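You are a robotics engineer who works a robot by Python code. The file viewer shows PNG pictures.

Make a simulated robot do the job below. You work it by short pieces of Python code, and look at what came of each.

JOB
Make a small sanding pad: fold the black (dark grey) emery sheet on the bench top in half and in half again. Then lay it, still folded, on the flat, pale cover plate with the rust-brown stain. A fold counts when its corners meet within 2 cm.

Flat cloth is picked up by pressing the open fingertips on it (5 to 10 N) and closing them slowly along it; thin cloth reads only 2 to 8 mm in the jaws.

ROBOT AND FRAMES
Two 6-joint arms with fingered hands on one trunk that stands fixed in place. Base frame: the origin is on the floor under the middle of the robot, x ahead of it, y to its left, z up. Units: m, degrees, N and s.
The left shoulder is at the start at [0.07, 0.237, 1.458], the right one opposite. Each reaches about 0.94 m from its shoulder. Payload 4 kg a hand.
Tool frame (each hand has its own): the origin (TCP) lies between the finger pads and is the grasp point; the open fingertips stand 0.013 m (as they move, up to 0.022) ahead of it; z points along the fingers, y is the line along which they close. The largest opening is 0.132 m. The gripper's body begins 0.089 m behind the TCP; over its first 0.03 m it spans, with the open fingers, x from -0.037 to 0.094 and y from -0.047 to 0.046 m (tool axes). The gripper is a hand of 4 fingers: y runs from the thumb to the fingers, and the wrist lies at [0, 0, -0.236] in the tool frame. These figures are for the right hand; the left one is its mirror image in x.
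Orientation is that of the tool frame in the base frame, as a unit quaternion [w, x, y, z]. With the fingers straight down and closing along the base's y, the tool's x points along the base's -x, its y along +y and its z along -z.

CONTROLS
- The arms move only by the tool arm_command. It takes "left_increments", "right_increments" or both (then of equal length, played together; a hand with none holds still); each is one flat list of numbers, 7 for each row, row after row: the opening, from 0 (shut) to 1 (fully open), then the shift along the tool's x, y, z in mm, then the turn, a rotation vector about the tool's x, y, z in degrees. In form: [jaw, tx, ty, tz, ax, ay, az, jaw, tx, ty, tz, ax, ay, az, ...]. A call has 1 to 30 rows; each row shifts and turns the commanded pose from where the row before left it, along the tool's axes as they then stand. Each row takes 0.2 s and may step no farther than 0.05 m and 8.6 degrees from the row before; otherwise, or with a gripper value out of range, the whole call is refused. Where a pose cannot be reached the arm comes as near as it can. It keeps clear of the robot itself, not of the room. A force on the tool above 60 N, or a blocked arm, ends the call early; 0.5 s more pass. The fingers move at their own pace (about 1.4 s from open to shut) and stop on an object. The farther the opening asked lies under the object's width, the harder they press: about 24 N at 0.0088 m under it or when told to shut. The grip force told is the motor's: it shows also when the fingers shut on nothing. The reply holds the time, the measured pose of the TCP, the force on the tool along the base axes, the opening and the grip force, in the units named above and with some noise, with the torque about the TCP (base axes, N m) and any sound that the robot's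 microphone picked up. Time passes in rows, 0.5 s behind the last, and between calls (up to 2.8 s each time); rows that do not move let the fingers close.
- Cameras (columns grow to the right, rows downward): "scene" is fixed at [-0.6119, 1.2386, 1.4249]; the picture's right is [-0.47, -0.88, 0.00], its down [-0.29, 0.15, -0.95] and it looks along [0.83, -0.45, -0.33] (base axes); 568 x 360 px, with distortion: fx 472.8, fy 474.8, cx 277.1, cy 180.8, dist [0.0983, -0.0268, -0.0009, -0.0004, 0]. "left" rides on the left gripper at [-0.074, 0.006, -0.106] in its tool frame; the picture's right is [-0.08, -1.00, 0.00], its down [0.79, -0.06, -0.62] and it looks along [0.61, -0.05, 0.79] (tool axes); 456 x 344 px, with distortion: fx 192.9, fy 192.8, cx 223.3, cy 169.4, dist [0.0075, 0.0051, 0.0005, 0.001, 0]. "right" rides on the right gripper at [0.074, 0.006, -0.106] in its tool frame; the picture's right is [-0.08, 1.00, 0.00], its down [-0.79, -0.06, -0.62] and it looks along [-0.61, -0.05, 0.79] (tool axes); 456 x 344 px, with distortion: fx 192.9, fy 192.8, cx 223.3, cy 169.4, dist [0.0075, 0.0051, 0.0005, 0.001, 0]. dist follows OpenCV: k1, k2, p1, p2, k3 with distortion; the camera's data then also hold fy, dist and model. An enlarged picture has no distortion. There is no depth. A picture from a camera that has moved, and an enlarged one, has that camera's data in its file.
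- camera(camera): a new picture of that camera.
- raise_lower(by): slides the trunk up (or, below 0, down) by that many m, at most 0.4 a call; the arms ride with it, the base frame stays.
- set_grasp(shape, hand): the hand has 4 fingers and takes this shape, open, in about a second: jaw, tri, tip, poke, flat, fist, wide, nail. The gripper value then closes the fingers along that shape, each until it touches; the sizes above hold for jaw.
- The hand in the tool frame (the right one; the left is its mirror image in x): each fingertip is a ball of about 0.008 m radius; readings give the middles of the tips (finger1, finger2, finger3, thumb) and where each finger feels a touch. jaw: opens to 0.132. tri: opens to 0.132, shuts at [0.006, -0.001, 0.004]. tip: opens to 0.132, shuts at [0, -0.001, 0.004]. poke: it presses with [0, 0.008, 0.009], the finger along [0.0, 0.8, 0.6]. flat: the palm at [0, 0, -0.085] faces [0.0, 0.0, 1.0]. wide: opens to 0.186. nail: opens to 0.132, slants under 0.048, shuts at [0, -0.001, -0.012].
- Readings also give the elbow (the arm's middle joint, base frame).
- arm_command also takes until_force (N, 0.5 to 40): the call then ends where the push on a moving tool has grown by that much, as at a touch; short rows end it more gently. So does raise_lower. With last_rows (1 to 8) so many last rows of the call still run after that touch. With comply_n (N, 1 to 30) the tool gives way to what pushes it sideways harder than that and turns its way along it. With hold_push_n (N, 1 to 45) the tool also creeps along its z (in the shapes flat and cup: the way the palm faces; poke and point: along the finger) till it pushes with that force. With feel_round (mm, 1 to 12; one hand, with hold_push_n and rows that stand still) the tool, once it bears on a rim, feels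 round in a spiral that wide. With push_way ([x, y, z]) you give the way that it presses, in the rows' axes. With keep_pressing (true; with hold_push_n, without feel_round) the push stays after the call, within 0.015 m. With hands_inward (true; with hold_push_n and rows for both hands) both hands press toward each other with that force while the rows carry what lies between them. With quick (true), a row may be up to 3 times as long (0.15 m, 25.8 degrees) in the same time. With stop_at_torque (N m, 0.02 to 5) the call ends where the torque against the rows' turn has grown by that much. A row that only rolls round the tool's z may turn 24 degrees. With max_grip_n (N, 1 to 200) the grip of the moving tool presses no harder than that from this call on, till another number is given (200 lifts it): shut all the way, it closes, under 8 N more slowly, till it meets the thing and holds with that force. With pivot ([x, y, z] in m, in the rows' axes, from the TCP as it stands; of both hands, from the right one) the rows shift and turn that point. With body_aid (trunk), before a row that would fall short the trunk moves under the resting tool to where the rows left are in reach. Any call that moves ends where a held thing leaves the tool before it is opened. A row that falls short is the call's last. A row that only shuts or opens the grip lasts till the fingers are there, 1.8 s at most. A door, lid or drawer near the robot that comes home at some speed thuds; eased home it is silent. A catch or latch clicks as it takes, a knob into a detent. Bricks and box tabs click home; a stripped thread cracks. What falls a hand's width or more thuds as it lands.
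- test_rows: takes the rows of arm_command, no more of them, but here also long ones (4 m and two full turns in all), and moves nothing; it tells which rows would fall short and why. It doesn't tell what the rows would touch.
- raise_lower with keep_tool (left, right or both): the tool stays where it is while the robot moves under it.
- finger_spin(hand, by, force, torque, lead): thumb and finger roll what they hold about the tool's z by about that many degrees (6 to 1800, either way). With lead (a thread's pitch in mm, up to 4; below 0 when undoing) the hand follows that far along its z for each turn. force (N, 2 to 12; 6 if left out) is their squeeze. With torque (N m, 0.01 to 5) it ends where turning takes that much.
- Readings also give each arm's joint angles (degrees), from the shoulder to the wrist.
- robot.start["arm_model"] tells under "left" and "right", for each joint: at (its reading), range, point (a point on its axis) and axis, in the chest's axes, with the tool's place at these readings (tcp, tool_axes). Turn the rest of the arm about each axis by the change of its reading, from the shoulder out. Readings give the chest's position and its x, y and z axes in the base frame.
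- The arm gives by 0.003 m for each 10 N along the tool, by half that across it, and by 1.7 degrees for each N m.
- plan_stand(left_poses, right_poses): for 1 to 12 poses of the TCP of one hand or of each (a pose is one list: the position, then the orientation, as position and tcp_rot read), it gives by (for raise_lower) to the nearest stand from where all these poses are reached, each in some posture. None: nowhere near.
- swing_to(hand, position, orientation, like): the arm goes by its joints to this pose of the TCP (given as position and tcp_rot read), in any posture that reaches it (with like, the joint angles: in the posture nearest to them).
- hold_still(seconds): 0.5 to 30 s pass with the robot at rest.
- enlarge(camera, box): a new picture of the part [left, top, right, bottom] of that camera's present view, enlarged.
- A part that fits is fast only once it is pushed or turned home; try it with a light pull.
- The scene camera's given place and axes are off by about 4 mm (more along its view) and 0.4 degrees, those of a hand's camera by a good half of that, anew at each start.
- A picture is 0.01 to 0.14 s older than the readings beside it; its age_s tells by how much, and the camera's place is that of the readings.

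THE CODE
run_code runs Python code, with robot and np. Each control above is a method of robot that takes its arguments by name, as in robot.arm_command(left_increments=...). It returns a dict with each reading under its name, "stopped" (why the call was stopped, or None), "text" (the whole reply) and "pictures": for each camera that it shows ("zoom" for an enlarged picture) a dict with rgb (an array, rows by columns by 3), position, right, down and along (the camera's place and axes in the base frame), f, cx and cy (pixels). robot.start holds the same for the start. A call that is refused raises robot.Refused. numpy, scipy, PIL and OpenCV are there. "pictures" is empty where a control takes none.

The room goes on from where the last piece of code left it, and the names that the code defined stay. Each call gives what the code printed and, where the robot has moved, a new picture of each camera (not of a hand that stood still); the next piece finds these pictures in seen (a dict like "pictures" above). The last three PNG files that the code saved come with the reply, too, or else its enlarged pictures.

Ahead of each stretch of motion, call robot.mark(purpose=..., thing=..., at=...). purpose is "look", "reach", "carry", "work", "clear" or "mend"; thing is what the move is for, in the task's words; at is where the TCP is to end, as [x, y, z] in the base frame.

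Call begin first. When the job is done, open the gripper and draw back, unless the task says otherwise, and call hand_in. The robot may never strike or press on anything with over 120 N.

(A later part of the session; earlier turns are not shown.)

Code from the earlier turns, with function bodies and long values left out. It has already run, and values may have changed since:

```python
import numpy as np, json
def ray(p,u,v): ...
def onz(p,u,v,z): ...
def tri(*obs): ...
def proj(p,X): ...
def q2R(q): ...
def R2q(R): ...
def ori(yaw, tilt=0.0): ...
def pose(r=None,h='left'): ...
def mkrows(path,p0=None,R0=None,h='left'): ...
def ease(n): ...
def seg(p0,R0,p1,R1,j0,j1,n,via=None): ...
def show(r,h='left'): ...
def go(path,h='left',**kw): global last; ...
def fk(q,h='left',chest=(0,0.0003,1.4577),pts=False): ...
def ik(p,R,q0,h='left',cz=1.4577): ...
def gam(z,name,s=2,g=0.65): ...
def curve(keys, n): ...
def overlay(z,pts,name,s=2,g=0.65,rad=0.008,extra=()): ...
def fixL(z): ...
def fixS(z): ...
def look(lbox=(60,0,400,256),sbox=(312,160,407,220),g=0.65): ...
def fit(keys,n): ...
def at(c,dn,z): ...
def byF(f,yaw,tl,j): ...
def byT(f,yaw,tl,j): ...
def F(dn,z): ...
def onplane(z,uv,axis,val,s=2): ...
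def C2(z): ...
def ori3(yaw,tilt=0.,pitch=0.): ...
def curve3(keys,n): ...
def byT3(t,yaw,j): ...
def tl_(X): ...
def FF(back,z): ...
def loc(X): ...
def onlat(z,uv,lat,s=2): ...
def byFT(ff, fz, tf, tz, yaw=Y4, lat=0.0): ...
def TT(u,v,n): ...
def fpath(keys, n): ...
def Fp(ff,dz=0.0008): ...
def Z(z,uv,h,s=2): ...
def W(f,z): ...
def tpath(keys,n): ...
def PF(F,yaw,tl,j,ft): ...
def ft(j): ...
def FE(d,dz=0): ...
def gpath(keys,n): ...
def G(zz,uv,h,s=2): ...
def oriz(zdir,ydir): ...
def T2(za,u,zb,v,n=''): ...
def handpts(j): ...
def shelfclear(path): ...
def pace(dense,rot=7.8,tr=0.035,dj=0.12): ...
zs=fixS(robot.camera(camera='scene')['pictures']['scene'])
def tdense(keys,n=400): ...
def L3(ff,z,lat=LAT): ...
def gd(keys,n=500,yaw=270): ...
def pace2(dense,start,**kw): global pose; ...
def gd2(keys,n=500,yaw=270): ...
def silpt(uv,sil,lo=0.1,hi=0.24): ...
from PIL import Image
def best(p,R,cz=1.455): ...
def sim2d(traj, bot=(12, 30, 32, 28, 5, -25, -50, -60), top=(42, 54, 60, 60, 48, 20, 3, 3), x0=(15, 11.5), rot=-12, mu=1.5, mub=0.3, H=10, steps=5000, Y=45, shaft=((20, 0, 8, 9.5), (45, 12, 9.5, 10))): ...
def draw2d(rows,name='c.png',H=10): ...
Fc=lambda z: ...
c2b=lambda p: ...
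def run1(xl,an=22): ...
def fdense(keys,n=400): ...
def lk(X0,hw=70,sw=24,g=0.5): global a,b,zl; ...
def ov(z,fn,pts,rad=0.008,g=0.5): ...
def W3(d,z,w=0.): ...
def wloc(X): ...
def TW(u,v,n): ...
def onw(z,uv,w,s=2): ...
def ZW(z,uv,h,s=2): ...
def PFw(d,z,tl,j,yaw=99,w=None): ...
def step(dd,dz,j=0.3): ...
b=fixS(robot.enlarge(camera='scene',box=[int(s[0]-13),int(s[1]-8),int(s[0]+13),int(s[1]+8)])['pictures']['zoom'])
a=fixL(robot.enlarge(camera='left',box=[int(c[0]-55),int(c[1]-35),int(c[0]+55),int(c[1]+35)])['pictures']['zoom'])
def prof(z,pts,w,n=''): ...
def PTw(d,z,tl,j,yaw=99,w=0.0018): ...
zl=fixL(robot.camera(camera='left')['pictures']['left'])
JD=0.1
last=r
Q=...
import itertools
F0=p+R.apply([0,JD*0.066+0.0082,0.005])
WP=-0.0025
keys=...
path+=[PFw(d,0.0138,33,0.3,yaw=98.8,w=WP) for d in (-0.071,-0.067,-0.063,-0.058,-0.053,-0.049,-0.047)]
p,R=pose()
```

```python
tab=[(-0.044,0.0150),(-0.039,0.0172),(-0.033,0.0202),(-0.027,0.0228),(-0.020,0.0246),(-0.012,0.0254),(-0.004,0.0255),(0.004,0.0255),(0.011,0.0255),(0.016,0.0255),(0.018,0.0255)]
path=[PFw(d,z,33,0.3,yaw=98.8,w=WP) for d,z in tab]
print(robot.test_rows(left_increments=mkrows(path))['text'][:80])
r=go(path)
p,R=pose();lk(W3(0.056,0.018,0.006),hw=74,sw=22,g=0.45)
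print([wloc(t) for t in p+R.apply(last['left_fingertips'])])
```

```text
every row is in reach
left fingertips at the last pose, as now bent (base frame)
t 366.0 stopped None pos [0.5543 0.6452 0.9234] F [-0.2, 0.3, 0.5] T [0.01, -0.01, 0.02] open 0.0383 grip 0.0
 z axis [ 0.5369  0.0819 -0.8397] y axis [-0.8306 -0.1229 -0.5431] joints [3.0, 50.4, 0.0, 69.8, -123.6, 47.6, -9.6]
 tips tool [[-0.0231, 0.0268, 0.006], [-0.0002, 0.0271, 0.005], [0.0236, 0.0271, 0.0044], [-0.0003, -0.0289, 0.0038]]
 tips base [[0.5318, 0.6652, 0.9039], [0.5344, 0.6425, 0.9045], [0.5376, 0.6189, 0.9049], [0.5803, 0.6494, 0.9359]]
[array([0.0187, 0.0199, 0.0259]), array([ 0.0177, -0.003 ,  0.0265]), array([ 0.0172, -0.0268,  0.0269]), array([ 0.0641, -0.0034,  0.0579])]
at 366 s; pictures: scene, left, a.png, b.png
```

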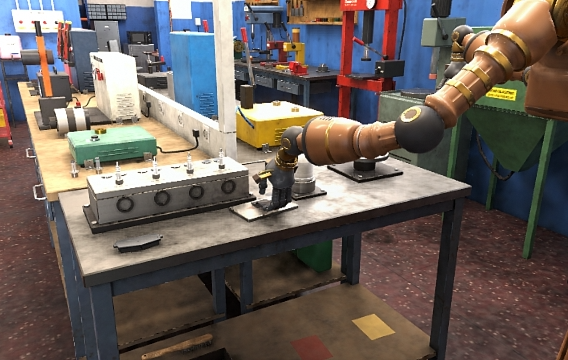

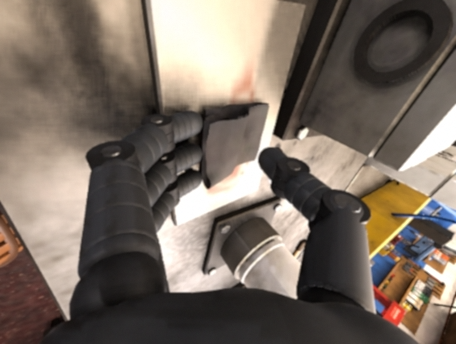

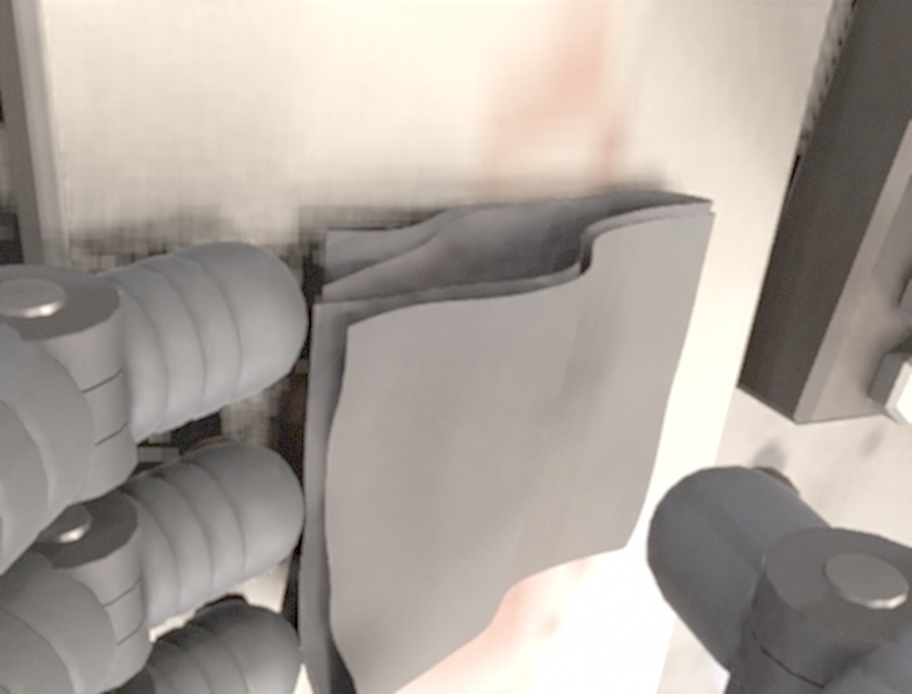

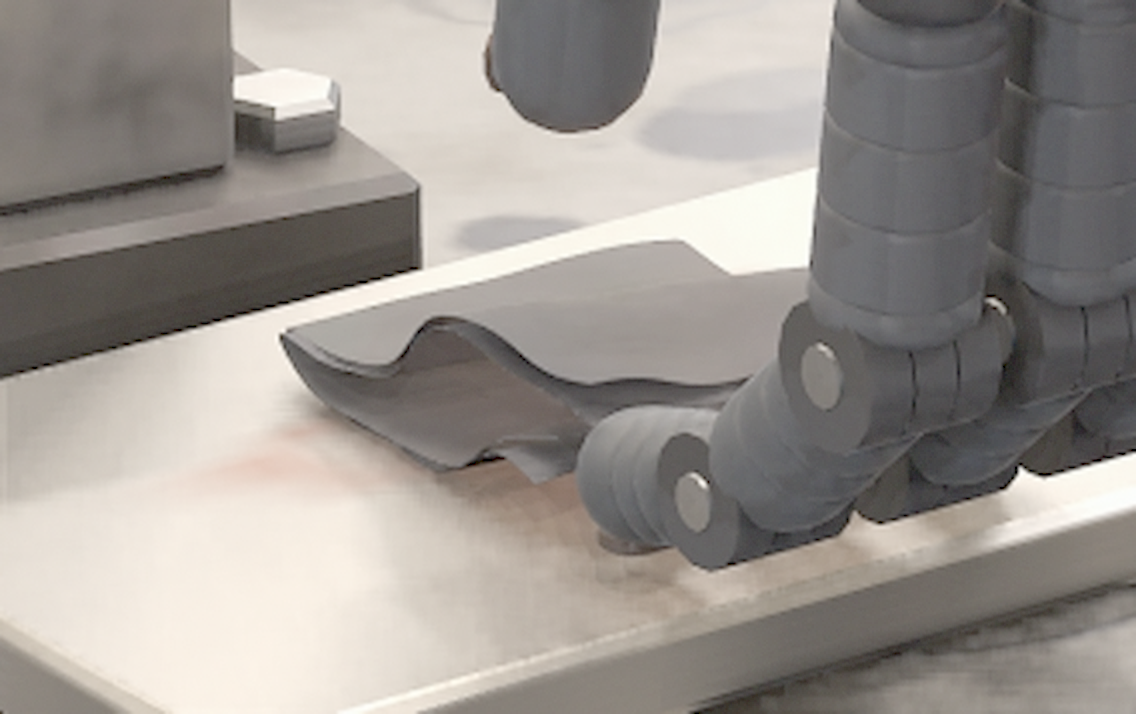

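```python
p,R=pose();F0=p+R.apply([0,0.3*0.066+0.0082,0.005])
keys=[(F0,98.8,33,0.3),(W3(0.006,0.0275,WP),98.8,33,0.32),(W3(-0.012,0.045,WP),98.8,29,0.5),(W3(-0.028,0.082,WP),98.8,21,0.8)]
path=pace(fdense(keys),tr=0.010,rot=4,dj=0.09)
robot.mark(purpose='clear',thing='emery sheet (folded pad on the cover plate)',at=[float(x) for x in path[-1][0]])
r=go(path)
p,R=pose();lk(W3(0.064,0.018,-0.003),hw=50,sw=18,g=0.45)
```

```text
t 368.3 stopped None pos [0.5443 0.6447 0.9868] F [-0.3, -0.2, 0.8] T [-0.01, -0.01, 0.01] open 0.102 grip 0.1
 z axis [ 0.3542  0.0546 -0.9336] y axis [-0.9218 -0.1476 -0.3584] joints [9.0, 54.9, 0.0, 74.0, -124.4, 68.6, -4.3]
 tips tool [[-0.0239, 0.0598, 0.0049], [-0.0004, 0.0614, 0.0056], [0.0226, 0.0609, 0.0045], [0.0, -0.0617, 0.004]]
 tips base [[0.4871, 0.6597, 0.9607], [0.4896, 0.6363, 0.9596], [0.4933, 0.6136, 0.9608], [0.6026, 0.654, 1.0052]]
at 368 s; pictures: scene, left, a.png, b.png
```

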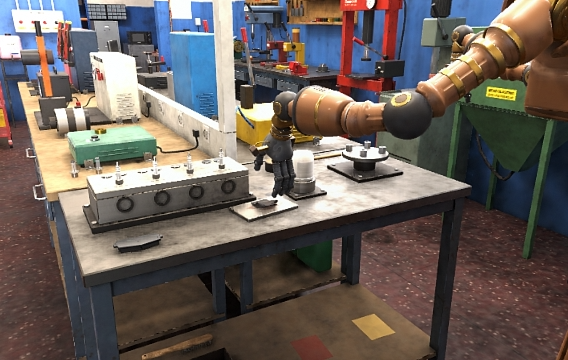

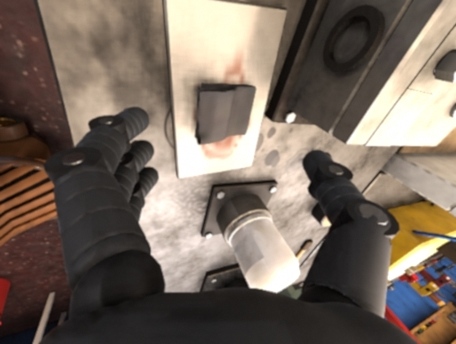

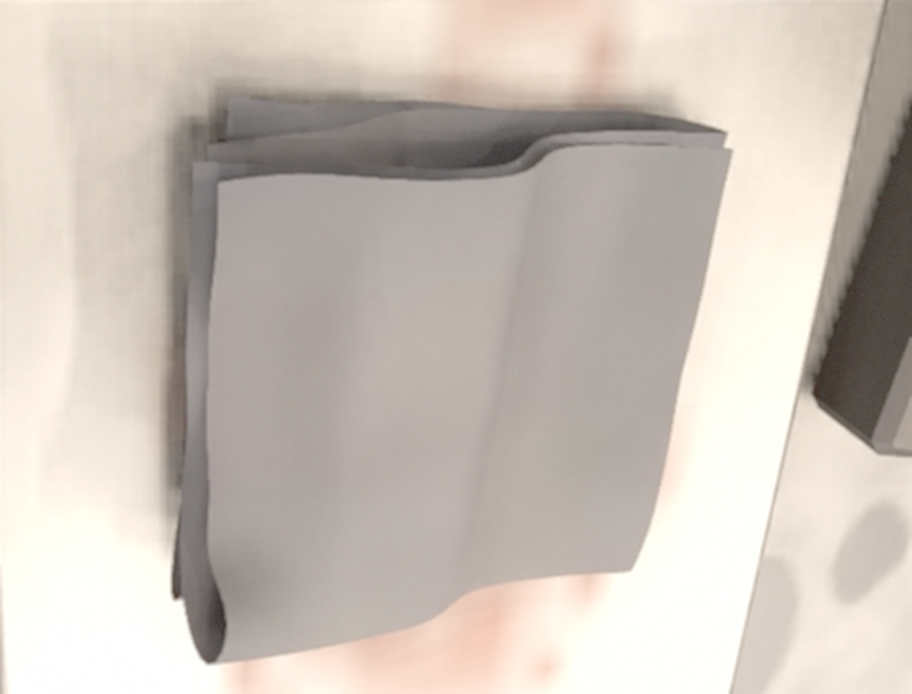

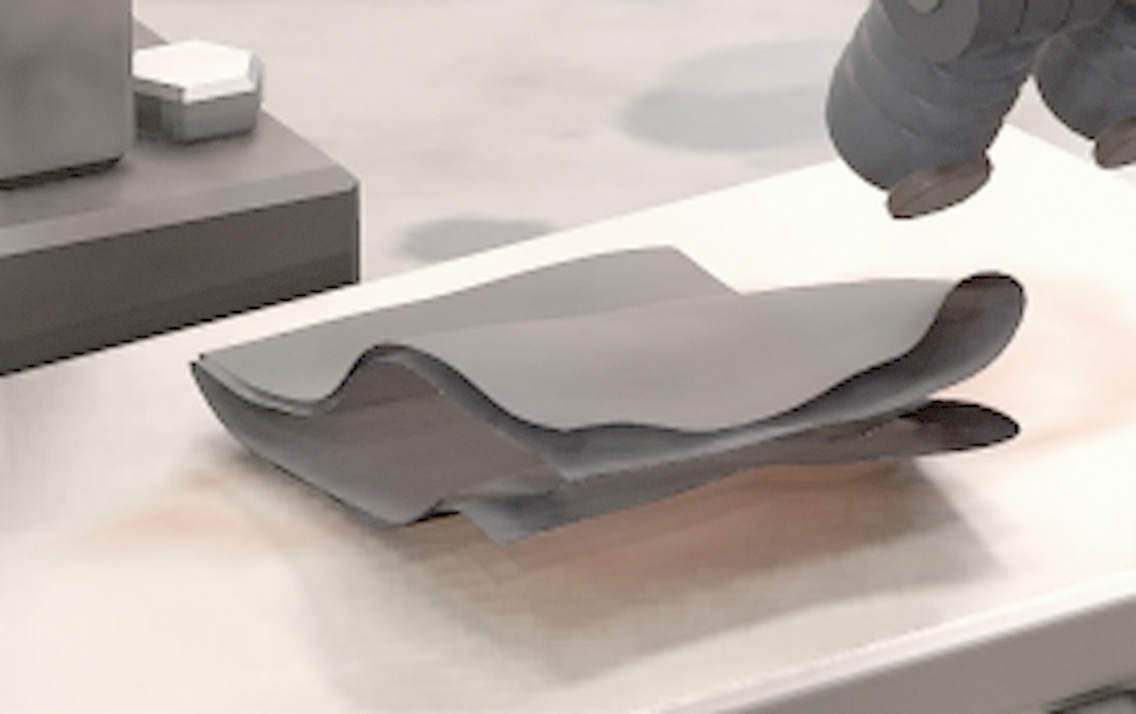

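```python
Q={n:TW(u,v,n) for u,v,n in (((218,183),(562,431),'TO'),((193,162),(575,481),'TI'),((208,143),(555,491),'BI'),((229,98),(503,545),'BO'),((732,149),(199,354),'crease open'),((632,570),(677,247),'crease spine'),((212,663),(1015,280),'top spine'),((177,600),(1019,429),'bottom spine'),((480,177),(385,344),'ridge'))}
for i,j in list(itertools.combinations(['TO','TI','BI','BO'],2))+[('top spine','bottom spine')]: print(i,j,round(1000*np.linalg.norm(Q[i]-Q[j]),1))
print('tube',[onw(b,uv,w) for uv,w in (((985,272),-0.026),((1026,298),-0.029),((1000,355),-0.028))])
print('plate corners',[wloc(onz(zl,u,v,0.8885)) for u,v in ((287,9),(254,166),(178,178))])
```

```text
TO [0.0306 0.0218 0.0308] err 0.0006
TI [0.0291 0.022  0.0262] err 0.0001
BI [0.0309 0.0233 0.0249] err 0.0001
BO [0.0349 0.0261 0.0189] err 0.0002
crease open [0.0957 0.0194 0.0174] err 0.0004
crease spine [ 0.0918 -0.0349  0.0171] err 0.0
top spine [ 0.0291 -0.0301  0.0344] err 0.0004
bottom spine [ 0.0291 -0.0305  0.0189] err 0.0003
ridge [0.0587 0.022  0.0308] err 0.0011
TO TI 4.8
TO BI 6.1
TO BO 13.4
TI BI 2.5
TI BO 10.2
BI BO 7.8
top spine bottom spine 15.5
tube [array([ 0.0289, -0.026 ,  0.0361]), array([ 0.0264, -0.029 ,  0.0335]), array([ 0.0292, -0.028 ,  0.027 ])]
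plate corners [array([0.1166, 0.0848, 0.0105]), array([ 0.1196, -0.0938,  0.0105]), array([ 0.0079, -0.0912,  0.0105])]
at 368 s; pictures: none, as the robot has not moved
```

```python
b_before=b
p,R=pose()
path=fit([(p,98.8,21,0.8),([0.50,0.625,1.035],98.8,20,0.95),([0.44,0.59,1.07],98.8,19,1.0)],7)
print(robot.test_rows(left_increments=mkrows(path))['text'][:80])
robot.mark(purpose='clear',thing='emery sheet (folded pad on the cover plate)',at=[0.44,0.59,1.07])
r=go(path,max_grip_n=200)
r=robot.hold_still(seconds=3);last=r
s=proj(zs,W3(0.064,0.018,-0.003));sw=18
b=fixS(robot.enlarge(camera='scene',box=[int(s[0]-sw),int(s[1]-sw*.68),int(s[0]+sw),int(s[1]+sw*.58)])['pictures']['zoom']);gam(b,'b.png',g=0.45)
s0=robot.start['pictures']['scene']['rgb'];s1=robot.camera(camera='scene')['pictures']['scene']['rgb']
cmp=np.vstack([s0[130:290,50:480],s1[130:290,50:480]])
Image.fromarray(cmp).resize((1290,960),Image.LANCZOS).save('c.png')
```

```text
left hand would fall short: row 5, 6, 7 (row 5: the arm can't take that pose fro
t 369.9 stopped None pos [0.4889 0.6187 1.0426] F [-1.2, -0.6, -0.4] T [0.04, 0.03, -0.03] open 0.129 grip 0.0
 z axis [ 0.3349  0.0584 -0.9404] y axis [-0.9291 -0.1458 -0.3399] joints [-24.5, 89.6, 0.0, 93.5, -98.4, 46.5, 16.3]
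 tips tool [[-0.0234, 0.0732, 0.0053], [0.0001, 0.0725, 0.0051], [0.0234, 0.0728, 0.0054], [-0.0003, -0.075, 0.0039]]
 tips base [[0.419, 0.6315, 1.0129], [0.4233, 0.6083, 1.0132], [0.4267, 0.5853, 1.0126], [0.5598, 0.6302, 1.0644]]
at 373 s; pictures: scene, left, b.png, c.png
```

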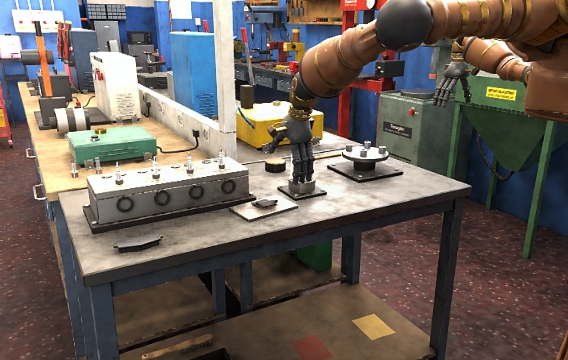

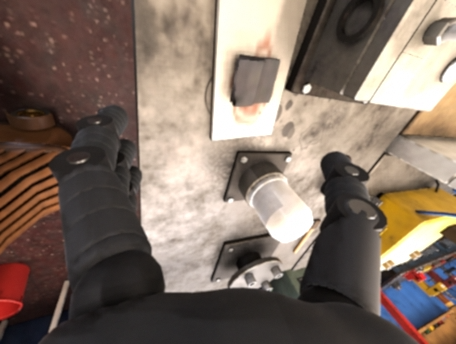

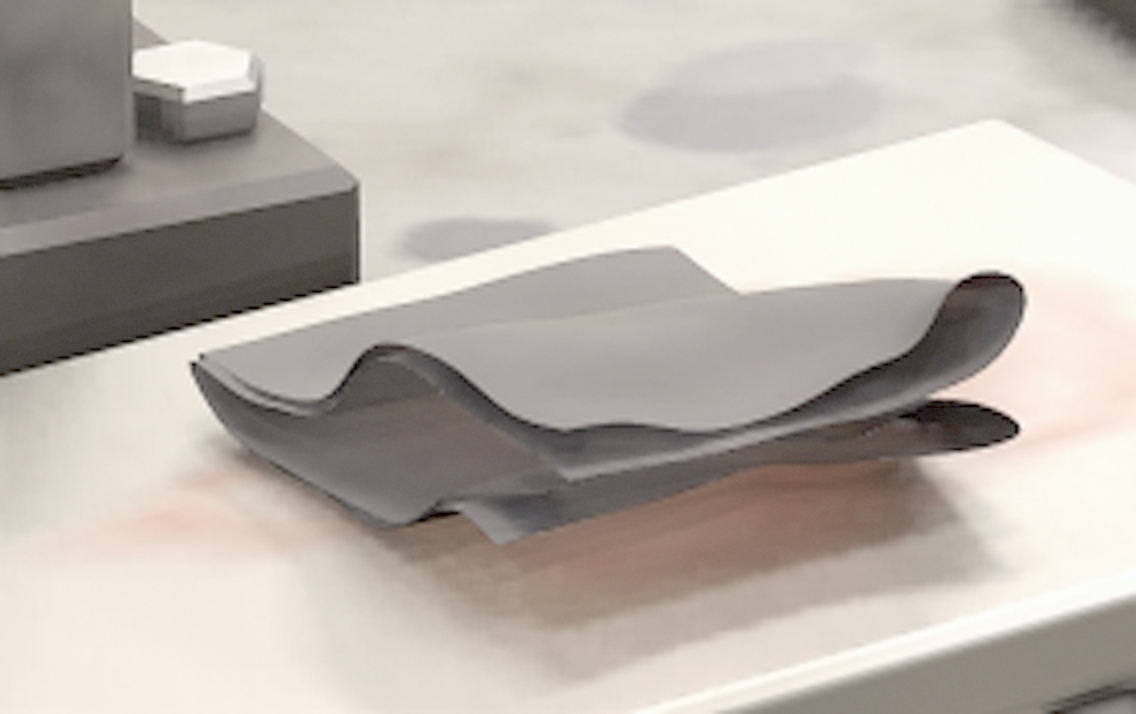

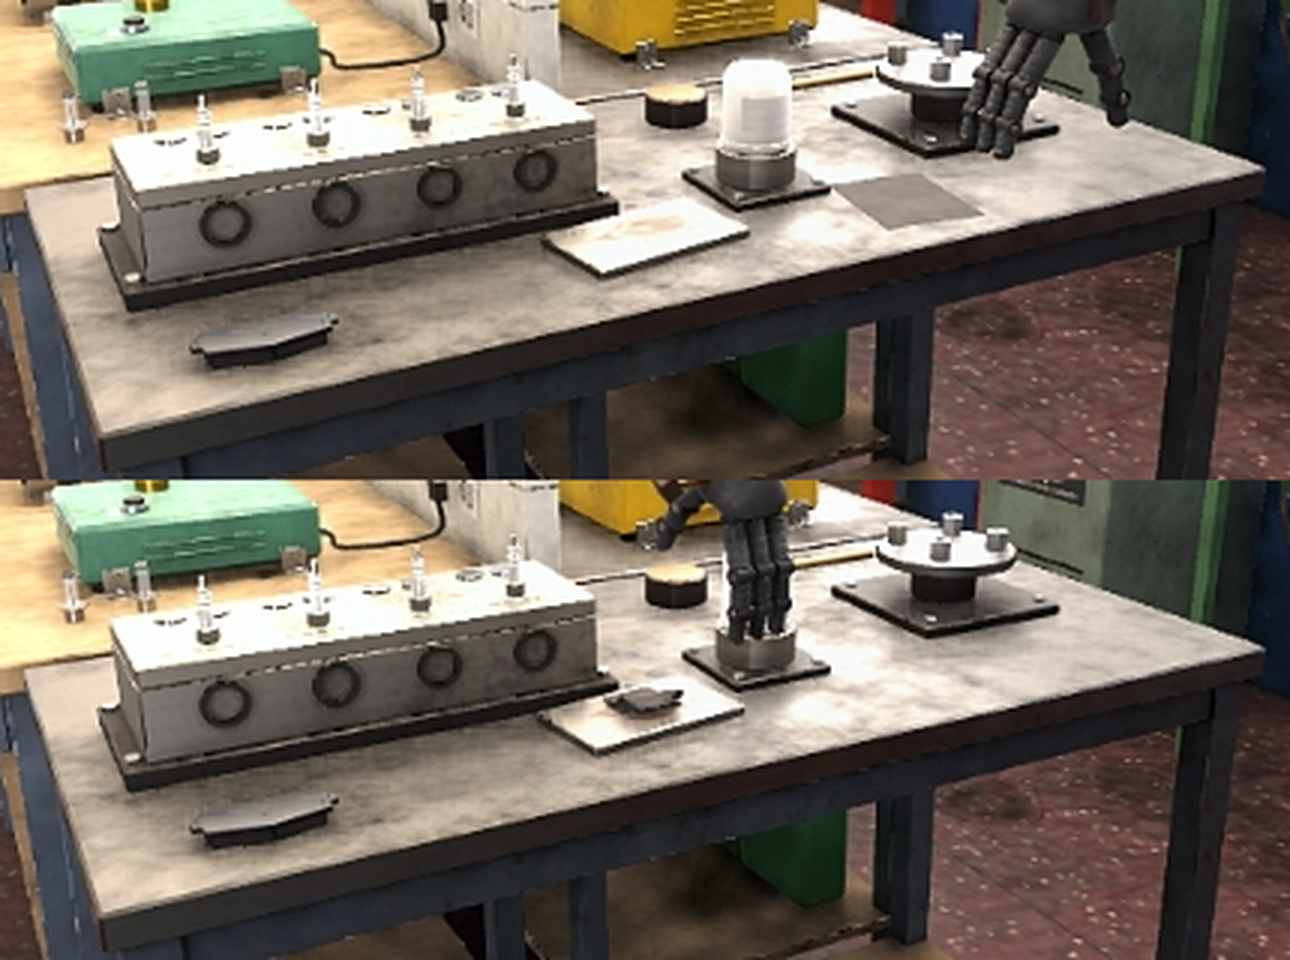

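Request:
hand_in()

```text
Handed in.
```

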